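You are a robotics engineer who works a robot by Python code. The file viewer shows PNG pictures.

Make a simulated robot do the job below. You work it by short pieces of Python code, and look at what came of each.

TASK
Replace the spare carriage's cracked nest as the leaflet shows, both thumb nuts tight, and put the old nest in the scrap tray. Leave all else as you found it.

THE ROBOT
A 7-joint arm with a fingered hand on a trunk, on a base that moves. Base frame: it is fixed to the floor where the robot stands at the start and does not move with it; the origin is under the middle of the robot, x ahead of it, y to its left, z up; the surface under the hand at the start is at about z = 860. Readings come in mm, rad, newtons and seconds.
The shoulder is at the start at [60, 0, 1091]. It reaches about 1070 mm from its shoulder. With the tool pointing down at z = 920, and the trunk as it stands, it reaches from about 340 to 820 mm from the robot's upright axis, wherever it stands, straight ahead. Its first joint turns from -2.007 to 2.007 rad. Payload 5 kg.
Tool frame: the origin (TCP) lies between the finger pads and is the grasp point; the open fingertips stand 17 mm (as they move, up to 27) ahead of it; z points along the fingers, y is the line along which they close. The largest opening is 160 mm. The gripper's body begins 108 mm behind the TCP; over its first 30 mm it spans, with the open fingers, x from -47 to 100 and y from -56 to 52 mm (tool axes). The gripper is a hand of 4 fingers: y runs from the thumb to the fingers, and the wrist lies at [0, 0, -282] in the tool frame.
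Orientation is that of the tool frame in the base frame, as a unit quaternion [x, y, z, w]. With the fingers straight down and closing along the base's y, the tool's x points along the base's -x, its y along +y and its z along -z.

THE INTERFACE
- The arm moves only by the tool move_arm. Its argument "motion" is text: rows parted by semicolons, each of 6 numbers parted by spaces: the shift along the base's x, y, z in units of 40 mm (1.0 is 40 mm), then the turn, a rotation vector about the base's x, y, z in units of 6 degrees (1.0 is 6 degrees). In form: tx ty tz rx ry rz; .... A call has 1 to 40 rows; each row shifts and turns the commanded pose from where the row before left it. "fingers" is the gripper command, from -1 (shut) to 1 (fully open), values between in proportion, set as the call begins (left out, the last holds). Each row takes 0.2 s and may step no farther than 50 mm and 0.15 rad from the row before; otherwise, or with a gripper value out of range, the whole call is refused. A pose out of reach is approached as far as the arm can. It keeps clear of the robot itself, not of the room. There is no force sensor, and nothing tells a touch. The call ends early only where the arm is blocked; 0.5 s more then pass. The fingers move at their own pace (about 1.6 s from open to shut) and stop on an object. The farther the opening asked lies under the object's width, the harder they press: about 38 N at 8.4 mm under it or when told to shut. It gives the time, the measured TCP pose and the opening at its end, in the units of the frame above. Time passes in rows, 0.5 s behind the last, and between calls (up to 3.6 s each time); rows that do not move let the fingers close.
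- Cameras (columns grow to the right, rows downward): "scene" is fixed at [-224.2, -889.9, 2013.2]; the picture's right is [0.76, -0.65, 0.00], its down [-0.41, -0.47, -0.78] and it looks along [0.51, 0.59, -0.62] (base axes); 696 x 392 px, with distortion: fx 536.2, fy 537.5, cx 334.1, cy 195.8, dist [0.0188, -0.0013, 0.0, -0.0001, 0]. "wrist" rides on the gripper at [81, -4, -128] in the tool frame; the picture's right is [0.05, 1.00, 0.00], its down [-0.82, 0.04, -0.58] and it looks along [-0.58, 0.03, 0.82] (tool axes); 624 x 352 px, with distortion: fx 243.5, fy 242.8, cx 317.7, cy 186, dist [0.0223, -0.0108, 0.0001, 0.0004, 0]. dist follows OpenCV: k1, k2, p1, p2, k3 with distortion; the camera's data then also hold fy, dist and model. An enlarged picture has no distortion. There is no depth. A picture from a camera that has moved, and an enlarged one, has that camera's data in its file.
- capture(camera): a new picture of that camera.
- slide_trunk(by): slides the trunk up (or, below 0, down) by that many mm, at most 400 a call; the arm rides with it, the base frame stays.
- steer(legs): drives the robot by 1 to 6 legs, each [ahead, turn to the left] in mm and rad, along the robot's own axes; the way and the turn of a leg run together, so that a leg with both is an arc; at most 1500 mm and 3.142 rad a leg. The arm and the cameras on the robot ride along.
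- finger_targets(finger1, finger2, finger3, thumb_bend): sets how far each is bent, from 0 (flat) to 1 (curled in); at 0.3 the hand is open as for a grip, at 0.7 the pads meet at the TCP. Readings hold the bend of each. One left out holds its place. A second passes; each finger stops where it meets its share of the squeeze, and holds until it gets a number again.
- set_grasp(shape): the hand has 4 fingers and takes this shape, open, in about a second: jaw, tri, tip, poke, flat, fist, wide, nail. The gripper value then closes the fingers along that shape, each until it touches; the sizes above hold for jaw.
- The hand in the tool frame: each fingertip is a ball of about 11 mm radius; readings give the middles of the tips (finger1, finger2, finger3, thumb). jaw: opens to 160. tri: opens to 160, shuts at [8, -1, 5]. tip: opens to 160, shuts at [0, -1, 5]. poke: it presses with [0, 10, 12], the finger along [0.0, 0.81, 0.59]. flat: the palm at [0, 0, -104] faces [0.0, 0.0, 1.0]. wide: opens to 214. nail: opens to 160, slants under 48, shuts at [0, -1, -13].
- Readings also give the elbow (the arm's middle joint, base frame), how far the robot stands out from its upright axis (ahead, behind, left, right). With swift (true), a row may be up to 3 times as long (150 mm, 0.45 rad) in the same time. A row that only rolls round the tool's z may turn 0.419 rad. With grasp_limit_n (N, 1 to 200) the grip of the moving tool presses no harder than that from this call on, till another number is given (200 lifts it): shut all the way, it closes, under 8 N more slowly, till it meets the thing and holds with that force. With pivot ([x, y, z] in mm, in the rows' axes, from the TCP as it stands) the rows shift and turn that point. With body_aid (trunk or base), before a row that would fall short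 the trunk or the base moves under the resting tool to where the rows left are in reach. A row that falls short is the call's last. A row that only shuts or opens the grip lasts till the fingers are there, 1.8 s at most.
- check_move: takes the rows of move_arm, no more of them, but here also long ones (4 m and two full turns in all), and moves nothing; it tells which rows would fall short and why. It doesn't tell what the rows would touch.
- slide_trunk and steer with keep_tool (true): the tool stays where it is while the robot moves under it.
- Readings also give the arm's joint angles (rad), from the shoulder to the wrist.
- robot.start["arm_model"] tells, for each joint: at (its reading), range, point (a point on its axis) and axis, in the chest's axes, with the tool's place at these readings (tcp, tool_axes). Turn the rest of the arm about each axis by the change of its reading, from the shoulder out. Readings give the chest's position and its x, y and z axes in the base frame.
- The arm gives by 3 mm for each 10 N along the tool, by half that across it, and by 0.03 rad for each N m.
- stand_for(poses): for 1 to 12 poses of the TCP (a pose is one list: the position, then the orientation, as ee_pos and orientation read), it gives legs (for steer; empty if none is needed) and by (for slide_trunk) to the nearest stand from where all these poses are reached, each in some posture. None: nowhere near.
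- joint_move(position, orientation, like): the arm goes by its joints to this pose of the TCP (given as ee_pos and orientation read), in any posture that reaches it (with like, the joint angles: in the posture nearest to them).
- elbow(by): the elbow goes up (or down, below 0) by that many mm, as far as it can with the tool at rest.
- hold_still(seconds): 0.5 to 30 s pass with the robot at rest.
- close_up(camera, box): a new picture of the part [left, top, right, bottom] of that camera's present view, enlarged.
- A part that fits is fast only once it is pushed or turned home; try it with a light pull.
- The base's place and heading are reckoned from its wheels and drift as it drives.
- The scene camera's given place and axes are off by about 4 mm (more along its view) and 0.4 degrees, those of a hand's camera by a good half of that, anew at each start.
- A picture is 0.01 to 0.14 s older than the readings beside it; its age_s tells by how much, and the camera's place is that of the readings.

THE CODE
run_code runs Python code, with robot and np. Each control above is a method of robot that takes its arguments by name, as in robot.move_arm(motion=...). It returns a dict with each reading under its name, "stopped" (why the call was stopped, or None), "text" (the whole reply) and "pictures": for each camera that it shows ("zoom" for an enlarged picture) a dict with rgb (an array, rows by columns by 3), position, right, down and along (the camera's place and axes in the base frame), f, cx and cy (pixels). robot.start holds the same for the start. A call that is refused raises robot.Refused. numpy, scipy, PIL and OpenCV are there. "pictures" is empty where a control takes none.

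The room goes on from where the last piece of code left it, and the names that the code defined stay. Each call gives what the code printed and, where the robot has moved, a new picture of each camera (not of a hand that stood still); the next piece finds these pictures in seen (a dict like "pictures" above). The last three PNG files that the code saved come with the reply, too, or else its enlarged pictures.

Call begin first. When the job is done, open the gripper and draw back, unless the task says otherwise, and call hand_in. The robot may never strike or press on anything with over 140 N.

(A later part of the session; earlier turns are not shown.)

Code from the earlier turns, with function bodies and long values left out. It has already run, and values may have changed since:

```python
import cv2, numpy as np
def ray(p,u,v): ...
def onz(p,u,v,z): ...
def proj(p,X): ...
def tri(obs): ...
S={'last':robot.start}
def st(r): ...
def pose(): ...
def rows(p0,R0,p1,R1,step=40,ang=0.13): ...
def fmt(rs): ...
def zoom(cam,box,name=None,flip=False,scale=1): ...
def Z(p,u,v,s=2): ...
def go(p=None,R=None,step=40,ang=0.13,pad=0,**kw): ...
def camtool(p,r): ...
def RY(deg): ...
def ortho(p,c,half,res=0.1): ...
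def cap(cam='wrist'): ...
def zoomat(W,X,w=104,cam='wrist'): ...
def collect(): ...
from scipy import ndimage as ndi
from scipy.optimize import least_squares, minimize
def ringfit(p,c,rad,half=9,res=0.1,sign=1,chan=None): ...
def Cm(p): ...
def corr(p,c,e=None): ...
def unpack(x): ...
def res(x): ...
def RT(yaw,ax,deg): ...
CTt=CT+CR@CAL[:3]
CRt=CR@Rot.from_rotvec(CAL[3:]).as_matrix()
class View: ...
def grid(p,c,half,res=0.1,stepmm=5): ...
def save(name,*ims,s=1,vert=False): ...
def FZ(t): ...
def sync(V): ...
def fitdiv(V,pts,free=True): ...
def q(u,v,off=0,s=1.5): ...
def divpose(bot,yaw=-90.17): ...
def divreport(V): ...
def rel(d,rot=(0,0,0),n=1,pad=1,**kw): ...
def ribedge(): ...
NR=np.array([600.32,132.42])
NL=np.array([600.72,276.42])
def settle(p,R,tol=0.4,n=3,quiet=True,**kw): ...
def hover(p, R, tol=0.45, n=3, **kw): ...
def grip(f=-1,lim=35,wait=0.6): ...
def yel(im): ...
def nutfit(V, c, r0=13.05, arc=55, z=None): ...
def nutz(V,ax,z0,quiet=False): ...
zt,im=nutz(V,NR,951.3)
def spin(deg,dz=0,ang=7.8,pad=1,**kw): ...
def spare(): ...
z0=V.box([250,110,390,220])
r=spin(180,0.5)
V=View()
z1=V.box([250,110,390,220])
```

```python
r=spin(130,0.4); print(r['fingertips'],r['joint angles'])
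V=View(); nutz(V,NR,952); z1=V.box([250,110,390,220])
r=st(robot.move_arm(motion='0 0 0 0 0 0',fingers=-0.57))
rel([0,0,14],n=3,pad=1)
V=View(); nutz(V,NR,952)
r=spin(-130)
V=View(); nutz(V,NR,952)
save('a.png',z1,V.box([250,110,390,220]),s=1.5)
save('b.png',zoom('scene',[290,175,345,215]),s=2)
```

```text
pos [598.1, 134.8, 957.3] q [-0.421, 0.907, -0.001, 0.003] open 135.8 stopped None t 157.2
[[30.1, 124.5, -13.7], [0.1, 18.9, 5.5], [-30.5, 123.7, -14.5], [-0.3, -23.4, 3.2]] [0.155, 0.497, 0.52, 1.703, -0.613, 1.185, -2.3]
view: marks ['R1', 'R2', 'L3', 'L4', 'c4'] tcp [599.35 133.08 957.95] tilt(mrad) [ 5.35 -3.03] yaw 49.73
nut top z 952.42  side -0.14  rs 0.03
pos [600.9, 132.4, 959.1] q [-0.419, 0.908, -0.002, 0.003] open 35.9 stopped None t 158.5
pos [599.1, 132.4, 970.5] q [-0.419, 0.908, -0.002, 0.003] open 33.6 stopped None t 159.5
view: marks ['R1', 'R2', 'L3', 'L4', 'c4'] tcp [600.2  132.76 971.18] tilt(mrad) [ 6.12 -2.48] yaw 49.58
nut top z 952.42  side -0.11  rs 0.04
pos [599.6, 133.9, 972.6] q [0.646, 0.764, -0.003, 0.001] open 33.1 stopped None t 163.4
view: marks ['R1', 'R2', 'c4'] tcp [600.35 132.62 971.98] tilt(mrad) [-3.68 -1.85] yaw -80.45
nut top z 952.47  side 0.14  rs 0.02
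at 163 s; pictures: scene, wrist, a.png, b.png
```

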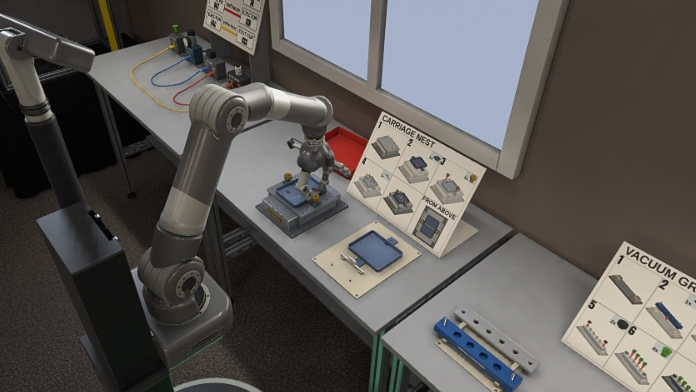

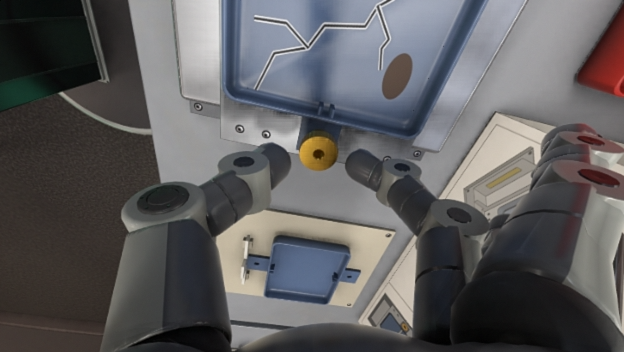

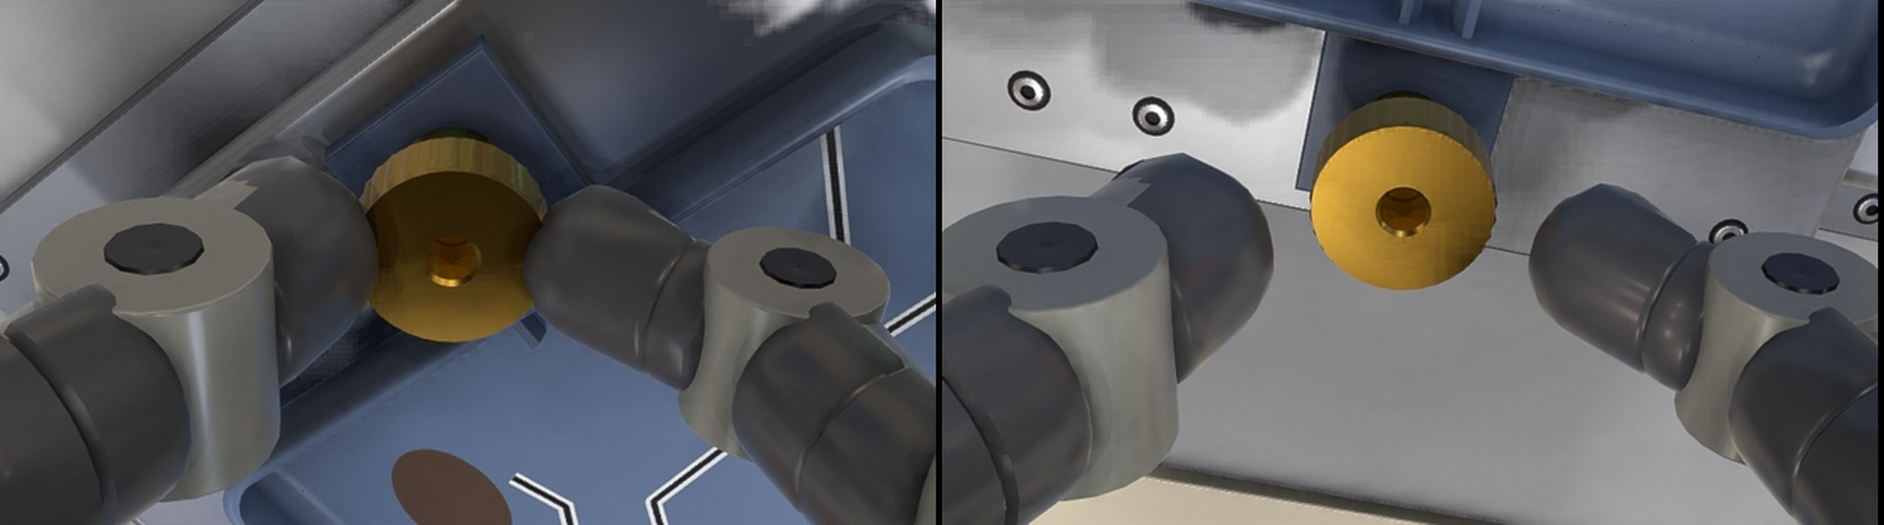

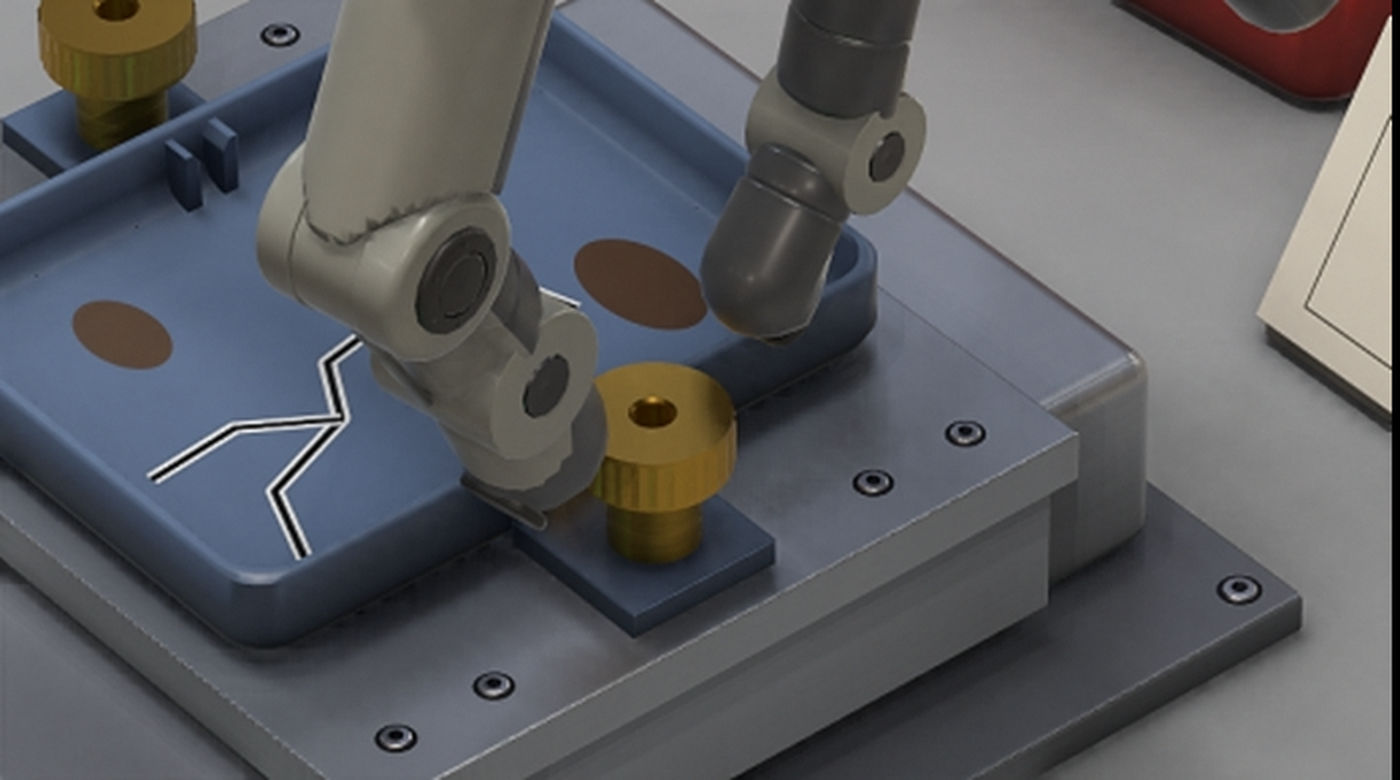

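```python
import io,contextlib
def quietly(f,*a,**k):
    with contextlib.redirect_stdout(io.StringIO()) as b: out=f(*a,**k)
    if S['last']['stopped']: print(b.getvalue()); raise RuntimeError('stopped')
    return out
def curyaw():
    R=S['cmd'][1].as_matrix(); y=np.degrees(np.arctan2(-R[0,1],R[1,1])); j=S['last']['joint angles'][6]
    est=-(j+1.6)*57.3*1.05
    return y+360*np.round((est-y)/360)
def toyaw(y,dz=0):
    d=y-curyaw()
    if abs(d)>0.01: return spin(d,dz)
def unstroke(ax,zt,y0=-260,y1=50):
    zg=max(957.3,zt+1.5)
    quietly(toyaw,y0)
    V=quietly(hover,[*ax,zg+8],RY(y0),tol=0.55,n=2)
    za,_=nutz(V,ax,zt,True)
    quietly(go,[*ax,zg],step=5,pad=1)
    r=quietly(grip,lim=20); op=r['opening']; spare()
    V=View(quiet=True); p0=V.p.copy()
    r=quietly(spin,y1-y0,(y1-y0)/360)
    V=View(quiet=True); zb,_=nutz(V,ax,za+0.9,True); p1=V.p.copy()
    quietly(rel,[0,0,2.0],n=2,pad=1)
    V=View(quiet=True); zc,_=nutz(V,ax,zb,True)
    print('top %.2f -> %.2f, pulled %.2f | open %.1f | tcp'%(za,zb,zc,op),p0,p1,V.p)
    free=zc-zb>0.9
    if not free:
        quietly(rel,[0,0,-2.0],n=1,pad=0)
        S['last']=robot.move_arm(motion='0 0 0 0 0 0',fingers=-0.55)
        quietly(rel,[0,0,9],n=2,pad=0)
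    return zb,free,V
sync(V); zt=952.45
for i in range(3):
    zt,free,V=unstroke(NR,zt)
    if free: break
save('a.png',zoom('wrist',[250,110,390,220]),s=1.5)
save('b.png',zoom('scene',[290,175,345,215]),s=2)
```

```text
top 952.31 -> 953.16, pulled 953.17 | open 21.2 | tcp [600.3  132.43 956.3 ] [589.69 117.07 958.05] [589.8  116.98 958.03]
top 953.12 -> 953.99, pulled 954.08 | open 21.7 | tcp [600.01 132.48 956.4 ] [598.88 131.34 957.48] [599.04 131.46 958.08]
top 953.99 -> 954.86, pulled 954.78 | open 22.0 | tcp [600.41 132.37 957.1 ] [600.36 132.49 957.76] [600.23 132.52 958.39]
at 238 s; pictures: scene, wrist, a.png, b.png
```

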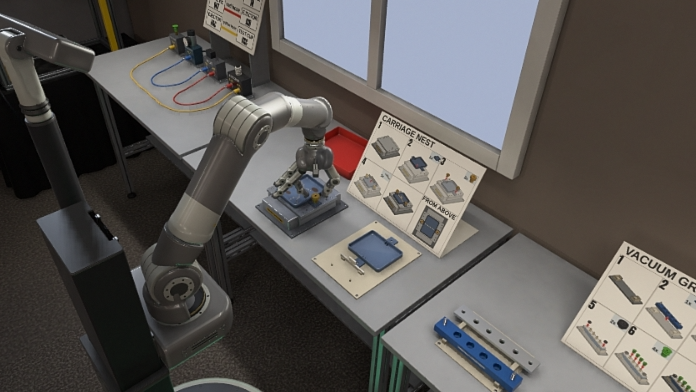

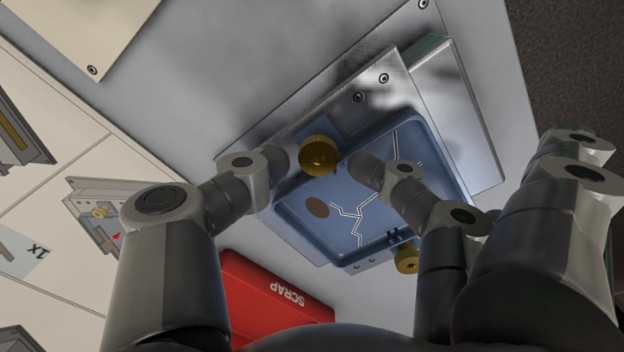

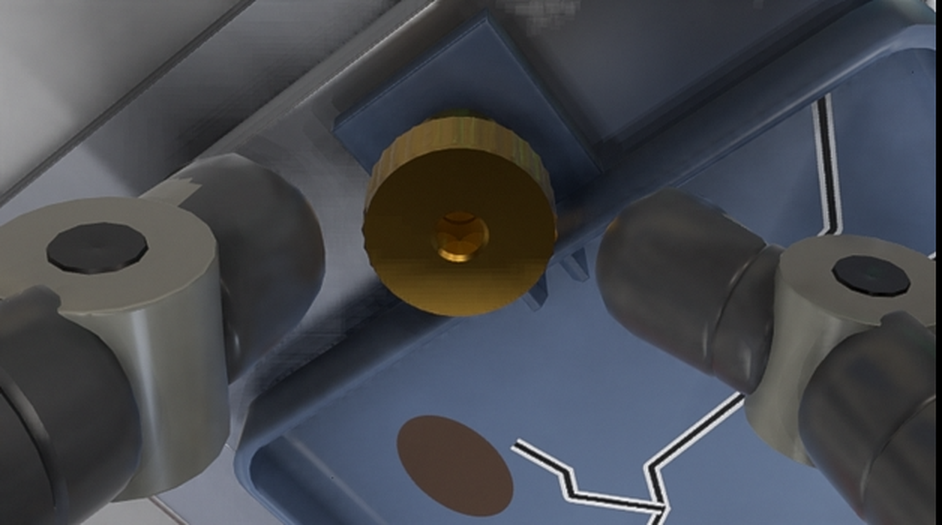

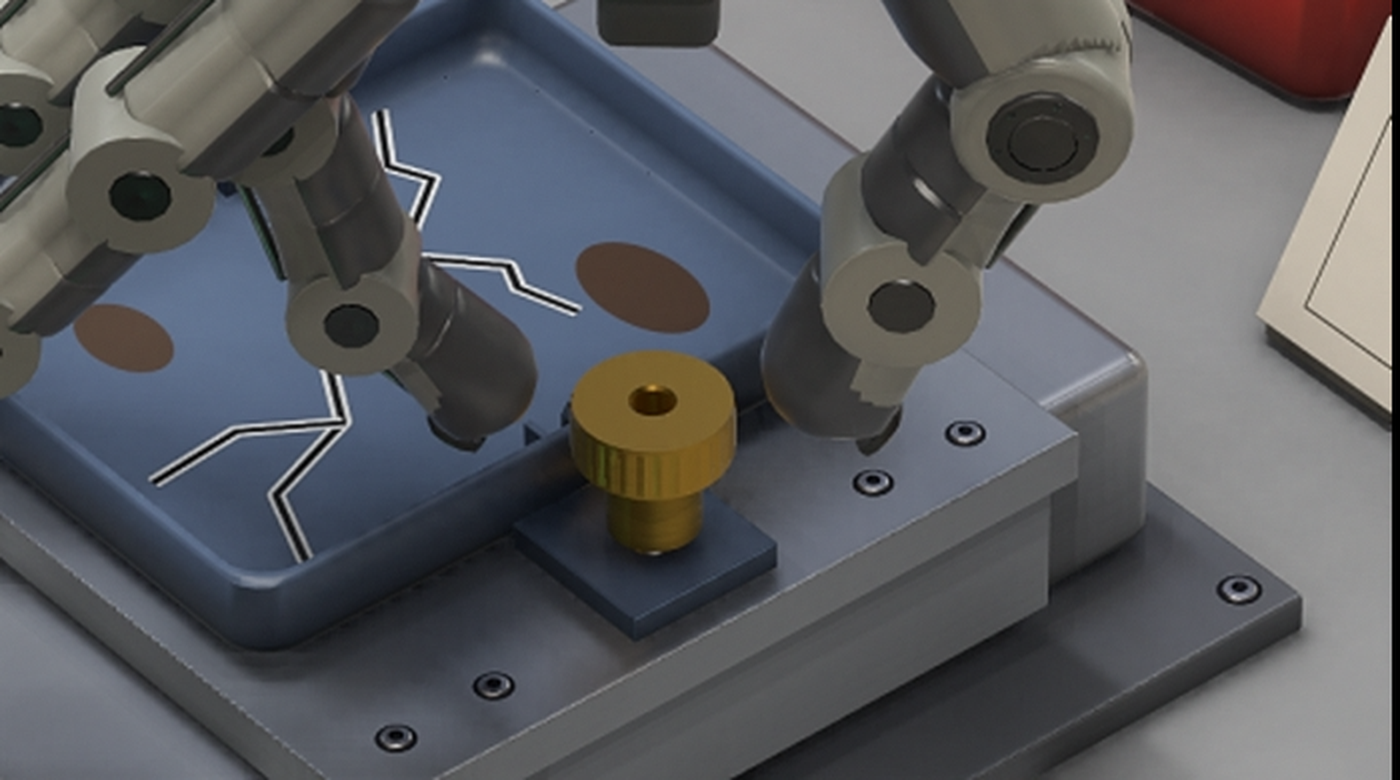

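```python
import os,glob
fs=sorted(glob.glob('*.png'),key=os.path.getmtime)
ws=[f for f in fs if 'wrist' in f]; print(len(fs),ws[-24:])
```

```text
3 []
at 238 s; pictures: none, as the robot has not moved
```

```python
LOG=[]
def guarded(ax,deg,dz,part=45,lim=4.0):
    n=int(np.ceil(abs(deg)/part)); tr=[]
    for i in range(n):
        r=quietly(spin,deg/n,dz/n,pad=0)
        e=np.array(r['ee_pos'][:2])-ax; ft=np.array(r['fingertips'])
        tr.append('%.0f:(%.1f,%.1f,%.1f|%.1f,%.1f)'%(curyaw(),e[0],e[1],r['ee_pos'][2],ft[1,1],ft[3,1])); LOG.append(r)
        if np.linalg.norm(e)>lim: print('  ',' '.join(tr)); raise RuntimeError('off axis')
    if VERB: print('  ',' '.join(tr))
    return r
VERB=True
def unstroke(ax,zt,y0=-260,y1=50):
    zg=max(957.8,zt+2)
    quietly(toyaw,y0)
    V=quietly(hover,[*ax,zg+8],RY(y0),tol=0.55,n=2)
    za,_=nutz(V,ax,zt,True)
    quietly(go,[*ax,zg+0.6],step=5,pad=1)
    r=quietly(grip,lim=15); op=r['opening']; spare()
    V=View(quiet=True); p0=V.p.copy()
    r=guarded(ax,y1-y0,(y1-y0)/360)
    V=View(quiet=True); zb,_=nutz(V,ax,za+0.9,True); p1=V.p.copy()
    quietly(rel,[0,0,2.0],n=2,pad=1)
    V=View(quiet=True); zc,_=nutz(V,ax,zb,True)
    print('top %.2f -> %.2f, pulled %.2f | open %.1f | tcp'%(za,zb,zc,op),p0,p1,V.p)
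    free=zc-zb>0.9
    if not free:
        quietly(rel,[0,0,-2.0],n=1,pad=0)
        S['last']=robot.move_arm(motion='0 0 0 0 0 0',fingers=-0.55)
        quietly(rel,[0,0,8],n=2,pad=0)
    return zb,free,V
for i in range(2):
    zt,free,V=unstroke(NR,zt)
    if free: break
save('a.png',zoom('wrist',[250,110,390,220]),s=1.5)
save('b.png',zoom('scene',[290,175,345,215]),s=2)
```

```text
-216:(-0.5,1.3,958.2|21.0,-22.9) -171:(-0.4,1.3,958.4|21.0,-22.9) -127:(-0.4,1.2,958.2|19.4,-22.9) -83:(-0.3,1.2,958.4|19.4,-22.9) -39:(-0.3,1.5,958.5|19.4,-22.9) 6:(-0.4,1.1,958.5|19.4,-22.9) 50:(-0.6,1.5,958.5|19.4,-22.9)
top 954.88 -> 955.42, pulled 956.84 | open 24.2 | tcp [600.19 132.4  958.45] [599.92 132.67 958.67] [600.22 132.71 960.  ]
at 263 s; pictures: scene, wrist, a.png, b.png
```

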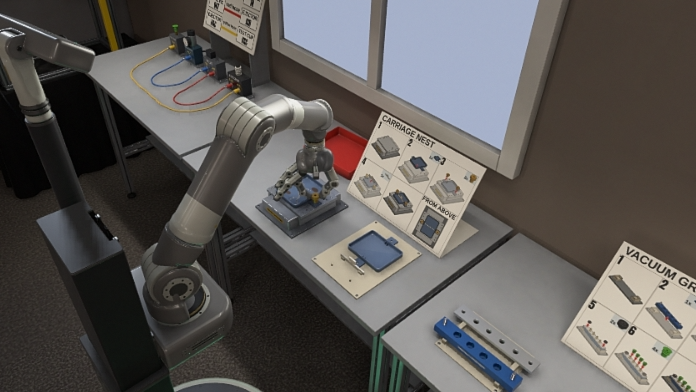

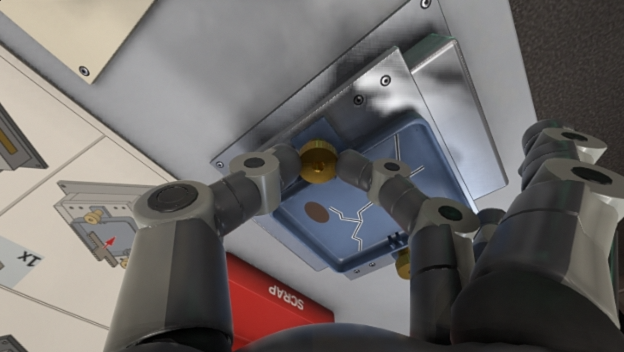

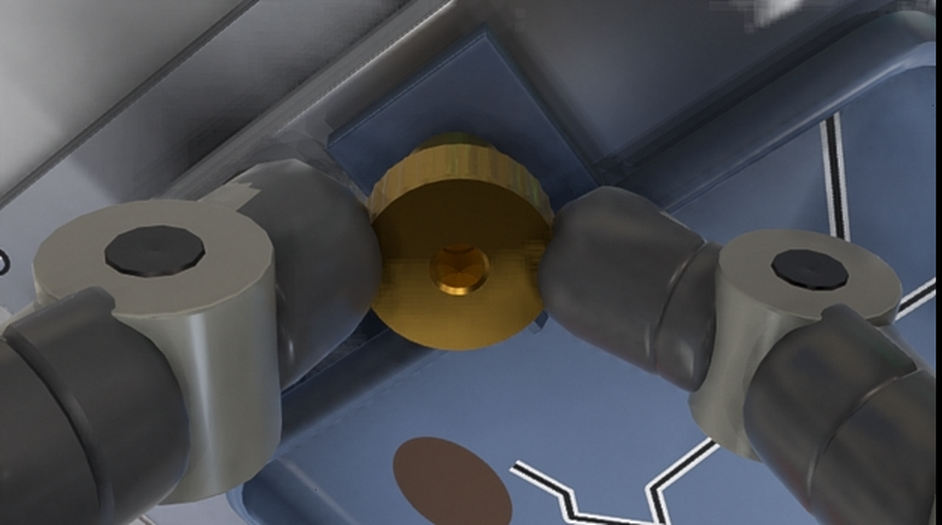

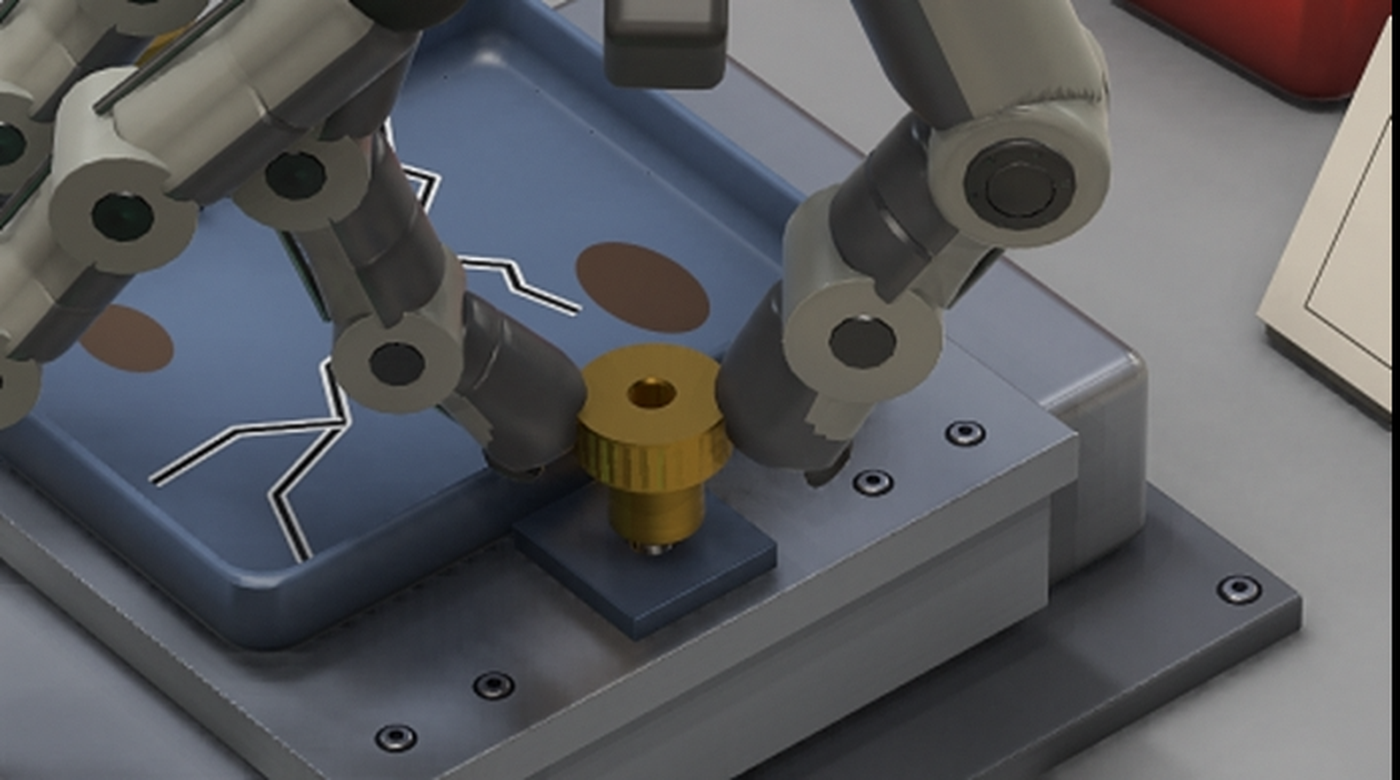

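```python
quietly(rel,[0,0,-1.6],n=2,pad=1)
S['last']=robot.move_arm(motion='0 0 0 0 0 0',fingers=-0.55)
quietly(rel,[0,0,9],n=2,pad=0)
quietly(toyaw,-90)
V=hover([*NR,966],RY(-90),tol=0.4); zt,_=nutz(V,NR,955.3)
go([*NR,zt+0.3],step=4,pad=1)
V=View(); 
grip(lim=15); spare()
V=View(); nutz(V,NR,955.3); z0=V.box([250,110,390,220])
rel([0,0,16],n=8,pad=0); rel([0,0,24],n=3,pad=1)
V=View()
save('a.png',z0,V.box([250,110,390,220]),s=1.5)
save('b.png',zoom('scene',[290,170,345,210]),s=2)
```

```text
pos [599.3, 132.6, 965.6] q [0.708, 0.707, 0.0, 0.0] open 35.5 stopped None t 270.9
pos [599.3, 132.2, 966.8] q [0.709, 0.705, 0.0, 0.0] open 35.5 stopped None t 271.5
pos [601.1, 132.9, 966.2] q [0.709, 0.705, 0.0, 0.0] open 35.5 stopped None t 272.2
pos [598.7, 132.6, 965.5] q [0.707, 0.708, 0.0, 0.004] open 35.5 stopped None t 272.9
hover [600.5  132.11 965.72] err [ 0.18 -0.31 -0.28] tilt [ 4.85 -5.03]
nut top z 955.54  side 0.36  rs 0.01
pos [600.0, 132.1, 956.1] q [0.706, 0.708, -0.001, 0.004] open 35.5 stopped None t 273.8
view: marks [] tcp [601.38 132.09 955.62] tilt(mrad) [ 5.45 -5.38] yaw -89.95
pos [599.8, 132.1, 956.1] q [0.706, 0.708, -0.001, 0.004] open 21.5 stopped None t 275.5
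  tips [[29.7, 105.1, -1.5], [-0.1, 19.6, 6.4], [-30.4, 104.5, -1.3], [0.0, -22.9, 5.1]]
view: marks ['R1'] tcp [600.83 132.3  955.7 ] tilt(mrad) [ 5.66 -5.02] yaw -89.96
nut top z 956.34  side 0.31  rs 0.02
pos [598.4, 134.0, 972.3] q [0.707, 0.707, -0.001, 0.004] open 120.5 stopped None t 278.6
pos [599.7, 132.7, 995.5] q [0.707, 0.707, 0.0, 0.005] open 120.5 stopped None t 279.5
view: marks ['R1', 'R2', 'R3', 'R4'] tcp [600.09 133.02 995.75] tilt(mrad) [ 5.43 -4.45] yaw -89.94
at 280 s; pictures: scene, wrist, a.png, b.png
```

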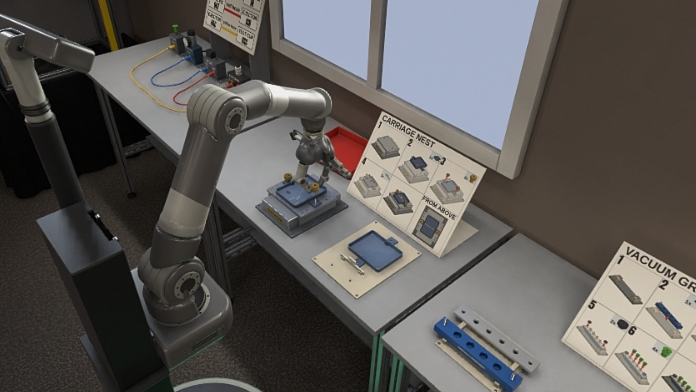

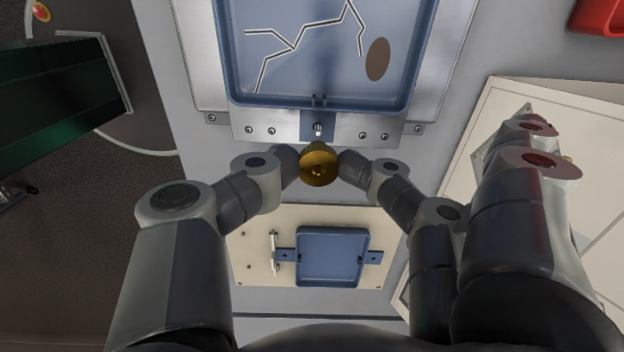

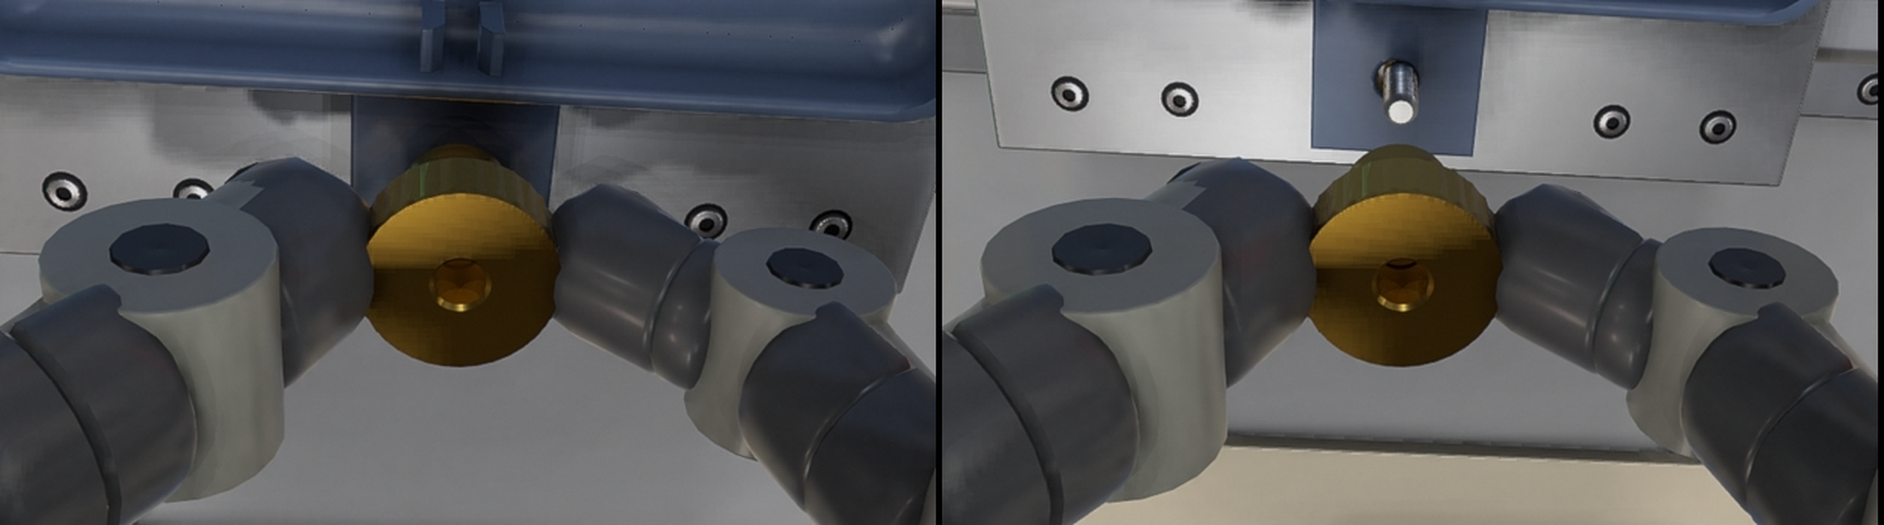

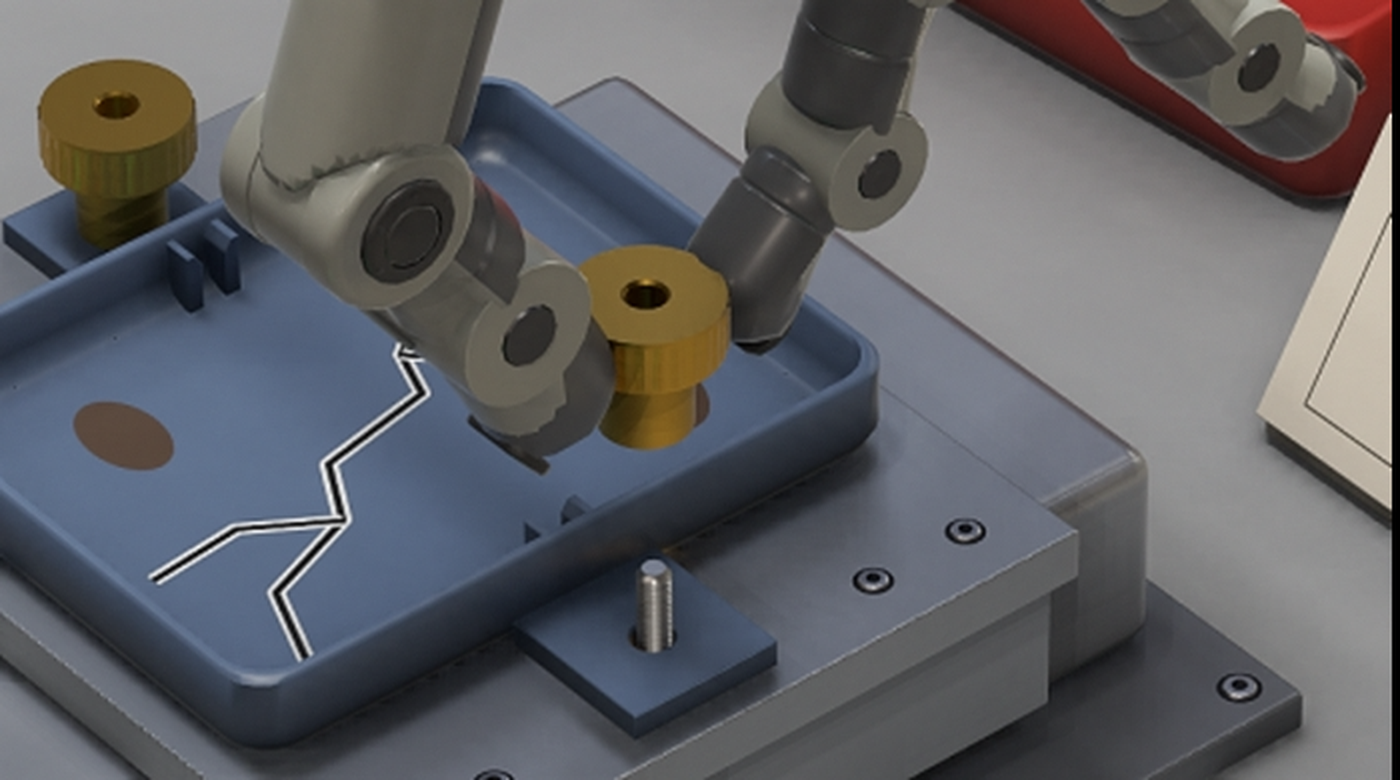

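```python
FL=np.diag([-1.,1,-1])
def intool(z):
    q=dict(z); M=FL@CRt; q.update(position=FL@CTt,right=M[:,0],down=M[:,1],along=M[:,2]); return q
def arcfit(z,c,r0,side,arc=50,rmin=None,rmax=None,free=False):
    im,xs,ys=ortho(z,c,20,0.1); g=ndi.gaussian_filter(yel(im.astype(np.float32)),1.2)
    a=np.array(c[:2])-z['position'][:2]; a0=np.arctan2(a[1],a[0])+(0 if side>0 else np.pi); pts=[]
    for t in a0+np.radians(np.arange(-arc,arc+1,2.5)):
        rr=np.arange(r0-4,min(r0+5,19.5),0.05); pr=ndi.map_coordinates(g,[200-rr*10*np.cos(t),200-rr*10*np.sin(t)],order=1)
        dg=np.gradient(pr); k=dg.argmin()
        if dg[k]<-0.004: pts.append([c[0]+rr[k]*np.cos(t),c[1]+rr[k]*np.sin(t)])
    pts=np.array(pts)
    s=least_squares(lambda q:np.hypot(*(pts-q[:2]).T)-(q[2] if free else r0),[c[0],c[1],r0],loss='cauchy',f_scale=0.15)
    im=im.copy(); cv2.circle(im,(int((200-(s.x[1]-c[1])*10)*16),int((200-(s.x[0]-c[0])*10)*16)),int(s.x[2]*160),(255,0,0),1,cv2.LINE_AA,4)
    return s.x,im
z1=V.box([270,125,370,205])
for nm,z in [('on stud',z0),('lifted',z1)]:
    zt_=intool(z)
    a,i1=arcfit(zt_,[0,0,0.6],13.05,1); b,i2=arcfit(zt_,[0,0,-25.4],7.5,-1,arc=35); b2,_=arcfit(zt_,[0,0,-25.4],7.5,-1,arc=35,free=True)
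    print(nm,'top',a,'foot',b,b2)
save('a.png',i1,i2,s=1.5)
zs=V.at([*NR,940],60)
for zz in [938,940,942]:
    X,sc,im,rad=ringfit(zs,[*NR,zz],1.9,half=6,sign=-1); print(zz,X,sc,rad)
```

```text
on stud top [-0.34 -0.35 13.05] foot [-0.25 -0.64  7.5 ] [-0.59 -0.64  7.18]
lifted top [-0.24 -0.26 13.05] foot [-0.03 -0.51  7.5 ] [ 0.31 -0.51  7.82]
938 [600.47 131.33 938.  ] 1.0000000000000004 2.015071567220469
940 [600.4 132.2 940. ] 1.0000000000000004 1.9958191910285359
942 [600.34 133.07 942.  ] 1.0000000000000004 1.9714179773005165
at 280 s; pictures: a.png
```

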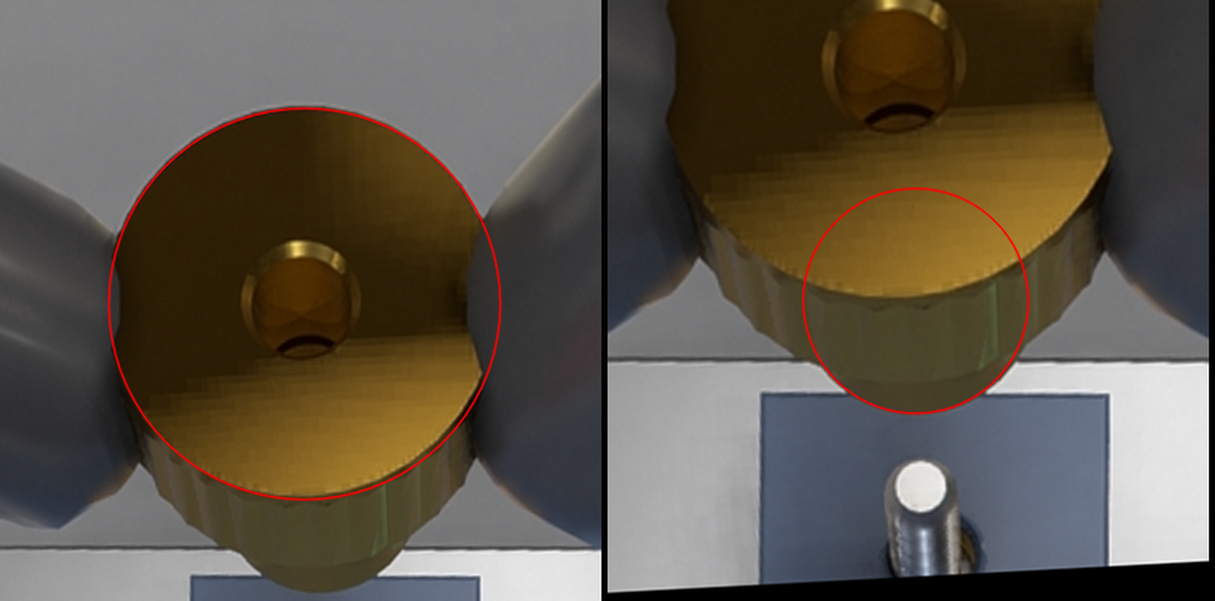

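```python
PEG1=np.array([499.4,-145.3]); PEG2=np.array([499.6,-65.2])
foot=np.array([0.03,-0.5,25.4])
sync(V)
def tcp_for(footpos,R): return np.array(footpos,float)-R.apply(foot)
R=RY(-90)
go(tcp_for([*PEG1,965],R),R,step=30)
V=hover(tcp_for([*PEG1,900],R),R)
z=V.at([*PEG1,873.5],70)
print(V.base(foot),V.e)
save('a.png',grid(z,[*PEG1,873.5],20),grid(z,[*V.base(foot)],20),s=1.5)
```

```text
pos [497.0, -144.1, 992.1] q [0.706, 0.708, 0.001, 0.0] open 120.5 stopped None t 282.0
pos [497.5, -145.3, 925.9] q [0.707, 0.708, 0.0, 0.0] open 120.5 stopped None t 283.0
pos [497.9, -145.3, 926.4] q [0.707, 0.708, 0.0, 0.0] open 120.5 stopped None t 283.6
hover [ 499.74 -145.55  925.19] err [-0.16 -0.22 -0.21] tilt [ 0.74 -0.3 ]
[ 499.26 -145.53  899.79] [0. 0. 0. 0. 0. 0.]
at 284 s; pictures: scene, wrist, a.png
```

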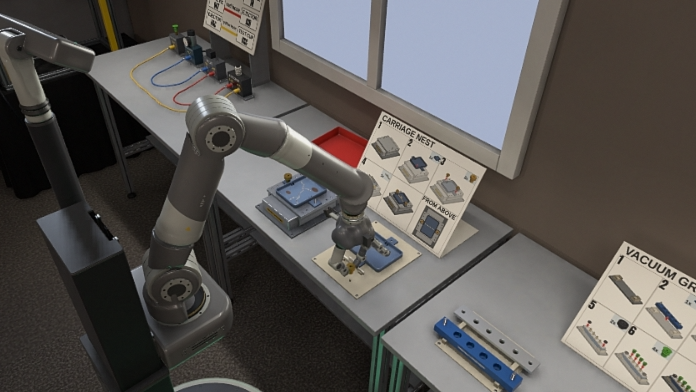

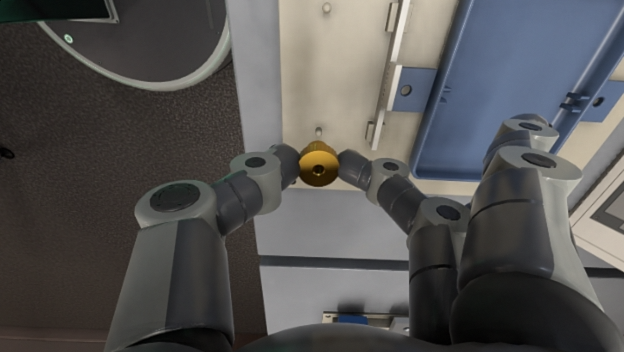

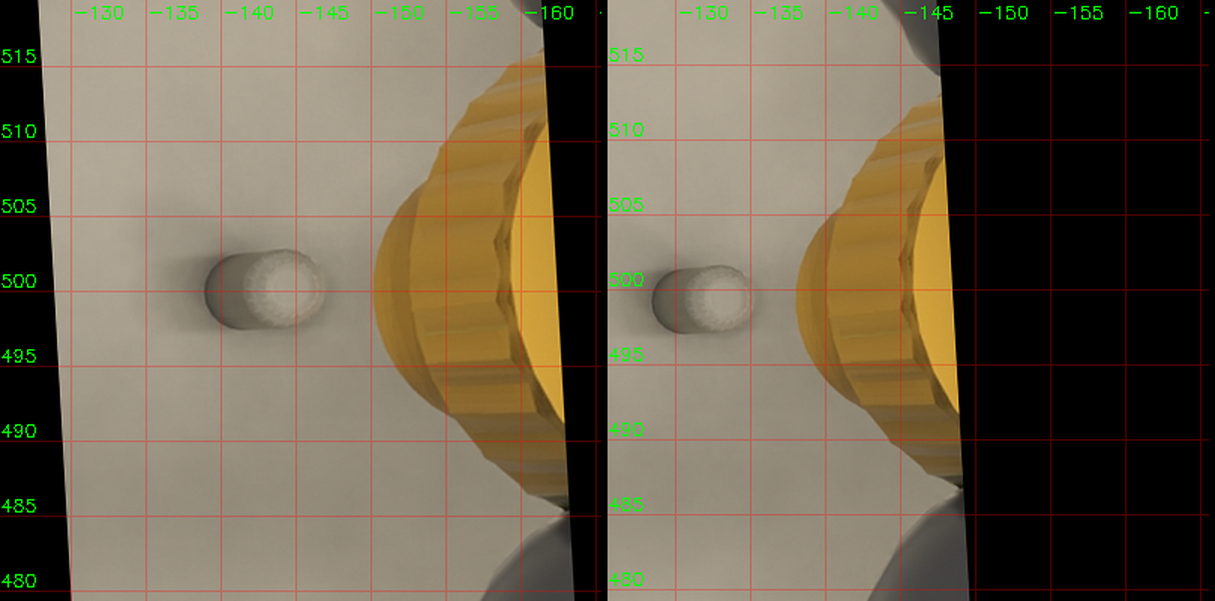

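```python
def inhand(show=None,ztop=0.6):
    z=intool(zoom('wrist',[270,125,370,205]))
    a,i1=arcfit(z,[0,0,ztop],13.05,1); b,i2=arcfit(z,[0,0,ztop-26],7.5,-1,arc=35)
    print('in hand: top',a[:2],'foot',b[:2]); return a[:2],b[:2],i1,i2
inhand()
rel([0.8,0.7,-22],n=4,pad=1); inhand()
rel([0,0,-7],n=4,pad=1); inhand(); V=View(); print(V.base(foot))
save('b.png',zoom('scene',[330,245,385,285]),s=2)
```

```text
in hand: top [-0.19 -0.18] foot [-0.02 -0.53]
pos [500.6, -143.4, 904.8] q [0.706, 0.708, 0.0, -0.003] open 120.5 stopped None t 284.8
in hand: top [-0.18 -0.19] foot [-0.15 -0.64]
pos [501.0, -144.5, 898.8] q [0.706, 0.708, 0.001, -0.002] open 120.5 stopped None t 286.1
in hand: top [-0.17 -0.18] foot [-0.05 -0.51]
view: marks ['c1', 'c3'] tcp [ 501.58 -144.7   897.38] tilt(mrad) [-3.84  6.33] yaw -89.83
[ 500.98 -144.51  871.99]
at 286 s; pictures: scene, wrist, b.png
```

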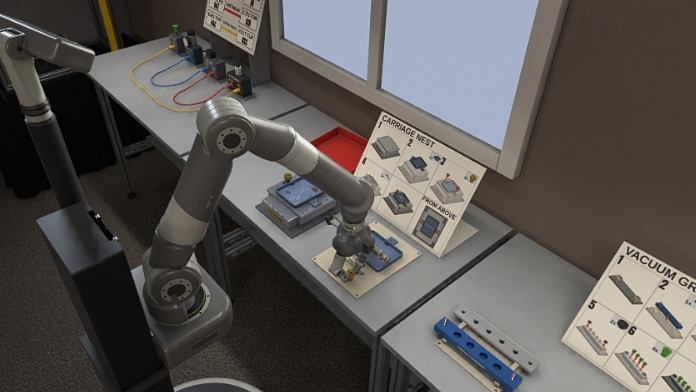

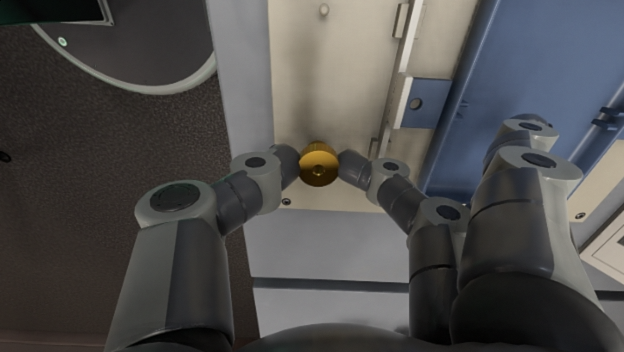

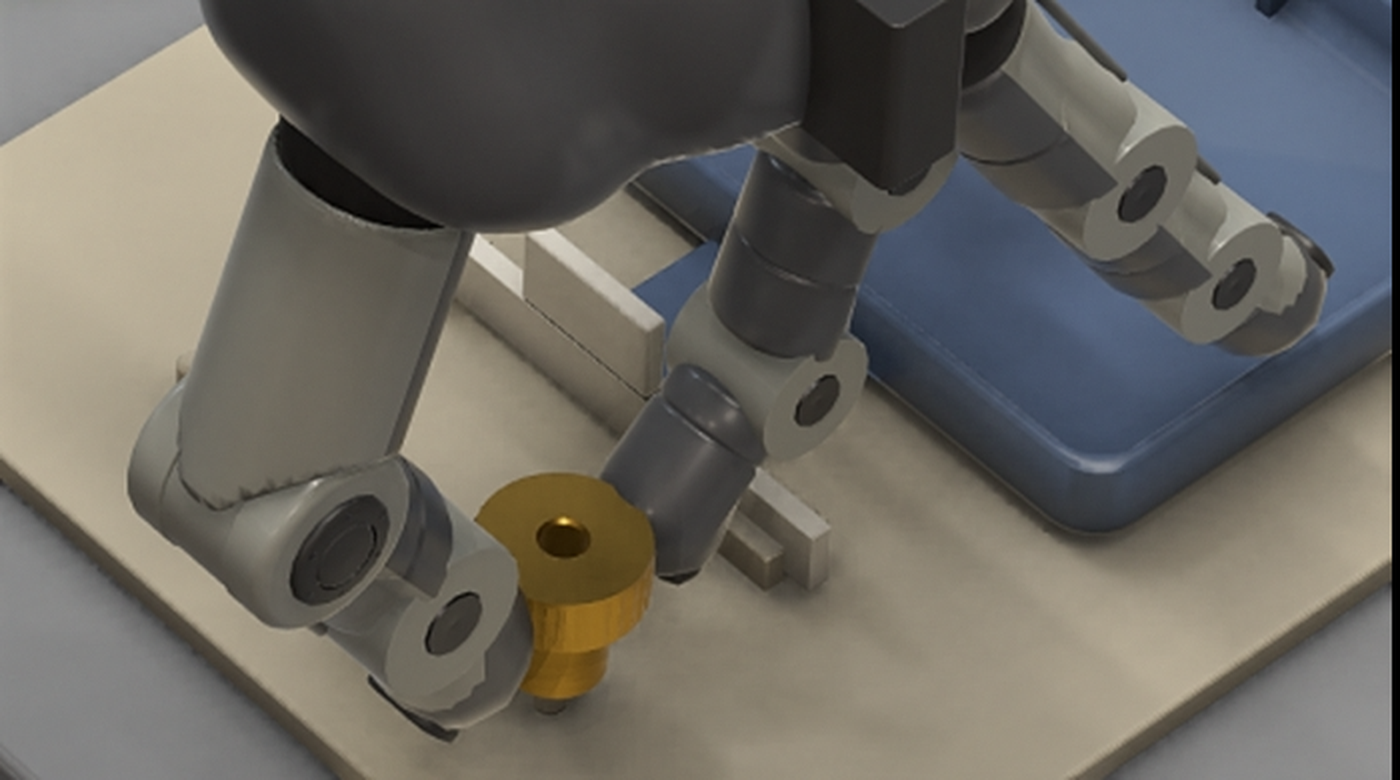

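```python
rel([-1.3,-0.6,0.5],n=2,pad=1); inhand(); V=View(); print(V.base(foot))
rel([0,0,-3],n=3,pad=1); inhand(); V=View(); print(V.base(foot))
save('b.png',zoom('scene',[330,245,385,285]),s=2)
```

```text
pos [498.2, -145.1, 897.5] q [0.706, 0.708, 0.001, -0.002] open 120.5 stopped None t 286.8
in hand: top [-0.17 -0.19] foot [-0.06 -0.51]
view: marks ['c1', 'c3'] tcp [ 499.56 -145.51  897.48] tilt(mrad) [-4.12  5.47] yaw -89.85
[ 498.96 -145.35  872.08]
pos [499.1, -145.9, 894.2] q [0.706, 0.708, 0.001, -0.002] open 120.5 stopped None t 287.7
in hand: top [-0.18 -0.19] foot [-0.04 -0.52]
view: marks ['c1', 'c3'] tcp [ 499.81 -145.55  894.41] tilt(mrad) [-4.86  6.13] yaw -89.85
[ 499.19 -145.36  869.01]
at 288 s; pictures: scene, wrist, b.png
```

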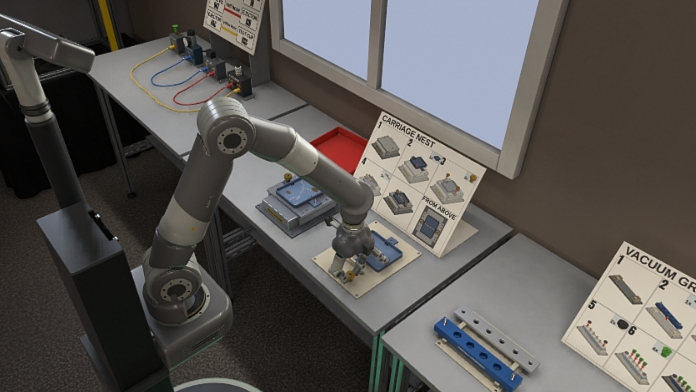

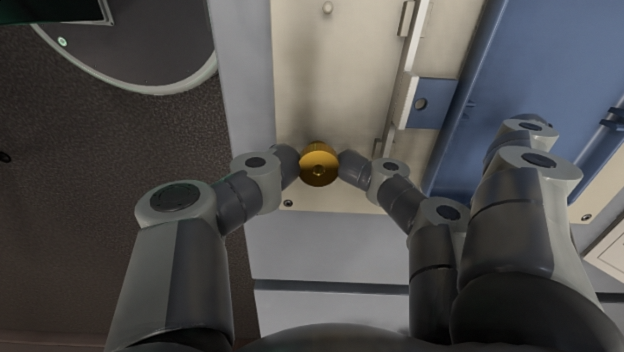

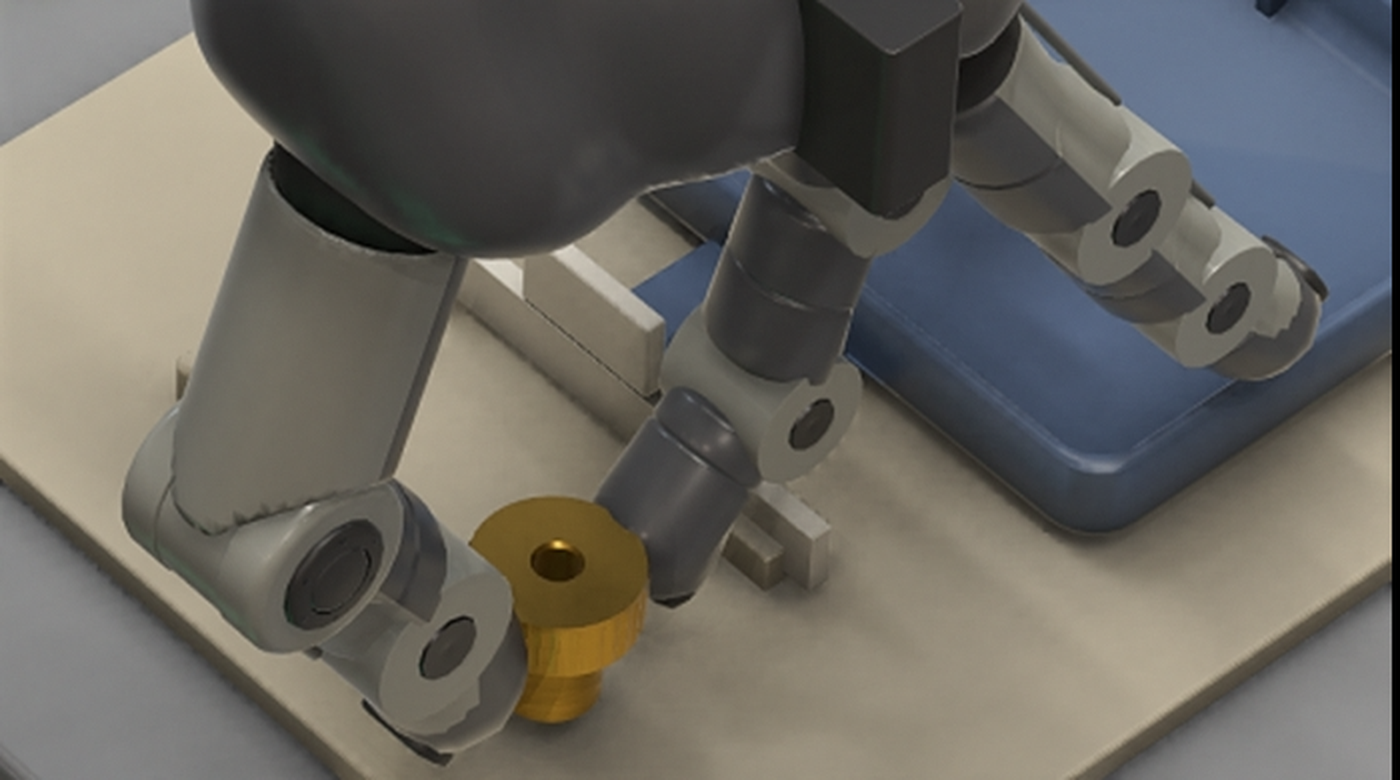

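```python
rel([0,0,-3.3],n=3,pad=1); inhand(); V=View(); print(V.base(foot))
r=st(robot.move_arm(motion='0 0 0 0 0 0',fingers=-0.6))
rel([0,0,30],n=5,pad=1); V=View(); nutz(V,PEG1,891.5); sync(V)
save('a.png',V.at([*PEG1,885],120))
go([520,-120,1000],RY(-90),step=30)
go([*NL,1000],RY(-90),fingers=-0.55)
V=hover([*NL,976],RY(-80)); nutz(V,NL,951.3); print(S['last']['joint angles'])
```

```text
pos [497.9, -144.1, 890.7] q [0.706, 0.708, 0.001, -0.002] open 120.5 stopped None t 288.6
in hand: top [-0.17 -0.19] foot [-0.02 -0.53]
view: marks ['c1', 'c3'] tcp [ 499.95 -145.54  891.65] tilt(mrad) [-4.48  5.92] yaw -89.83
[ 499.34 -145.36  866.26]
pos [497.9, -144.2, 891.0] q [0.706, 0.708, 0.001, -0.002] open 32.0 stopped None t 289.9
pos [498.6, -144.2, 920.0] q [0.706, 0.708, 0.002, -0.003] open 32.7 stopped None t 291.3
view: marks ['c1'] tcp [ 499.44 -144.88  921.1 ] tilt(mrad) [-2.62  5.94] yaw -89.84
nut top z 890.79  side -0.14  rs 0.02
pos [518.6, -121.2, 1001.3] q [0.708, 0.706, 0.001, 0.001] open 33.1 stopped None t 292.5
pos [600.6, 275.0, 1000.5] q [0.708, 0.706, -0.001, 0.001] open 36.3 stopped None t 295.2
pos [600.5, 276.2, 976.5] q [0.646, 0.764, 0.0, 0.0] open 36.3 stopped None t 296.0
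pos [600.1, 276.7, 976.3] q [0.642, 0.767, -0.001, 0.003] open 36.3 stopped None t 296.7
hover [600.9  276.06 976.06] err [ 0.18 -0.36  0.06] tilt [ 3.28 -5.05]
nut top z 951.61  side 0.10  rs 0.05
[-0.302, 0.565, 0.248, 1.484, -0.522, 1.309, 0.04]
at 297 s; pictures: scene, wrist, a.png
```

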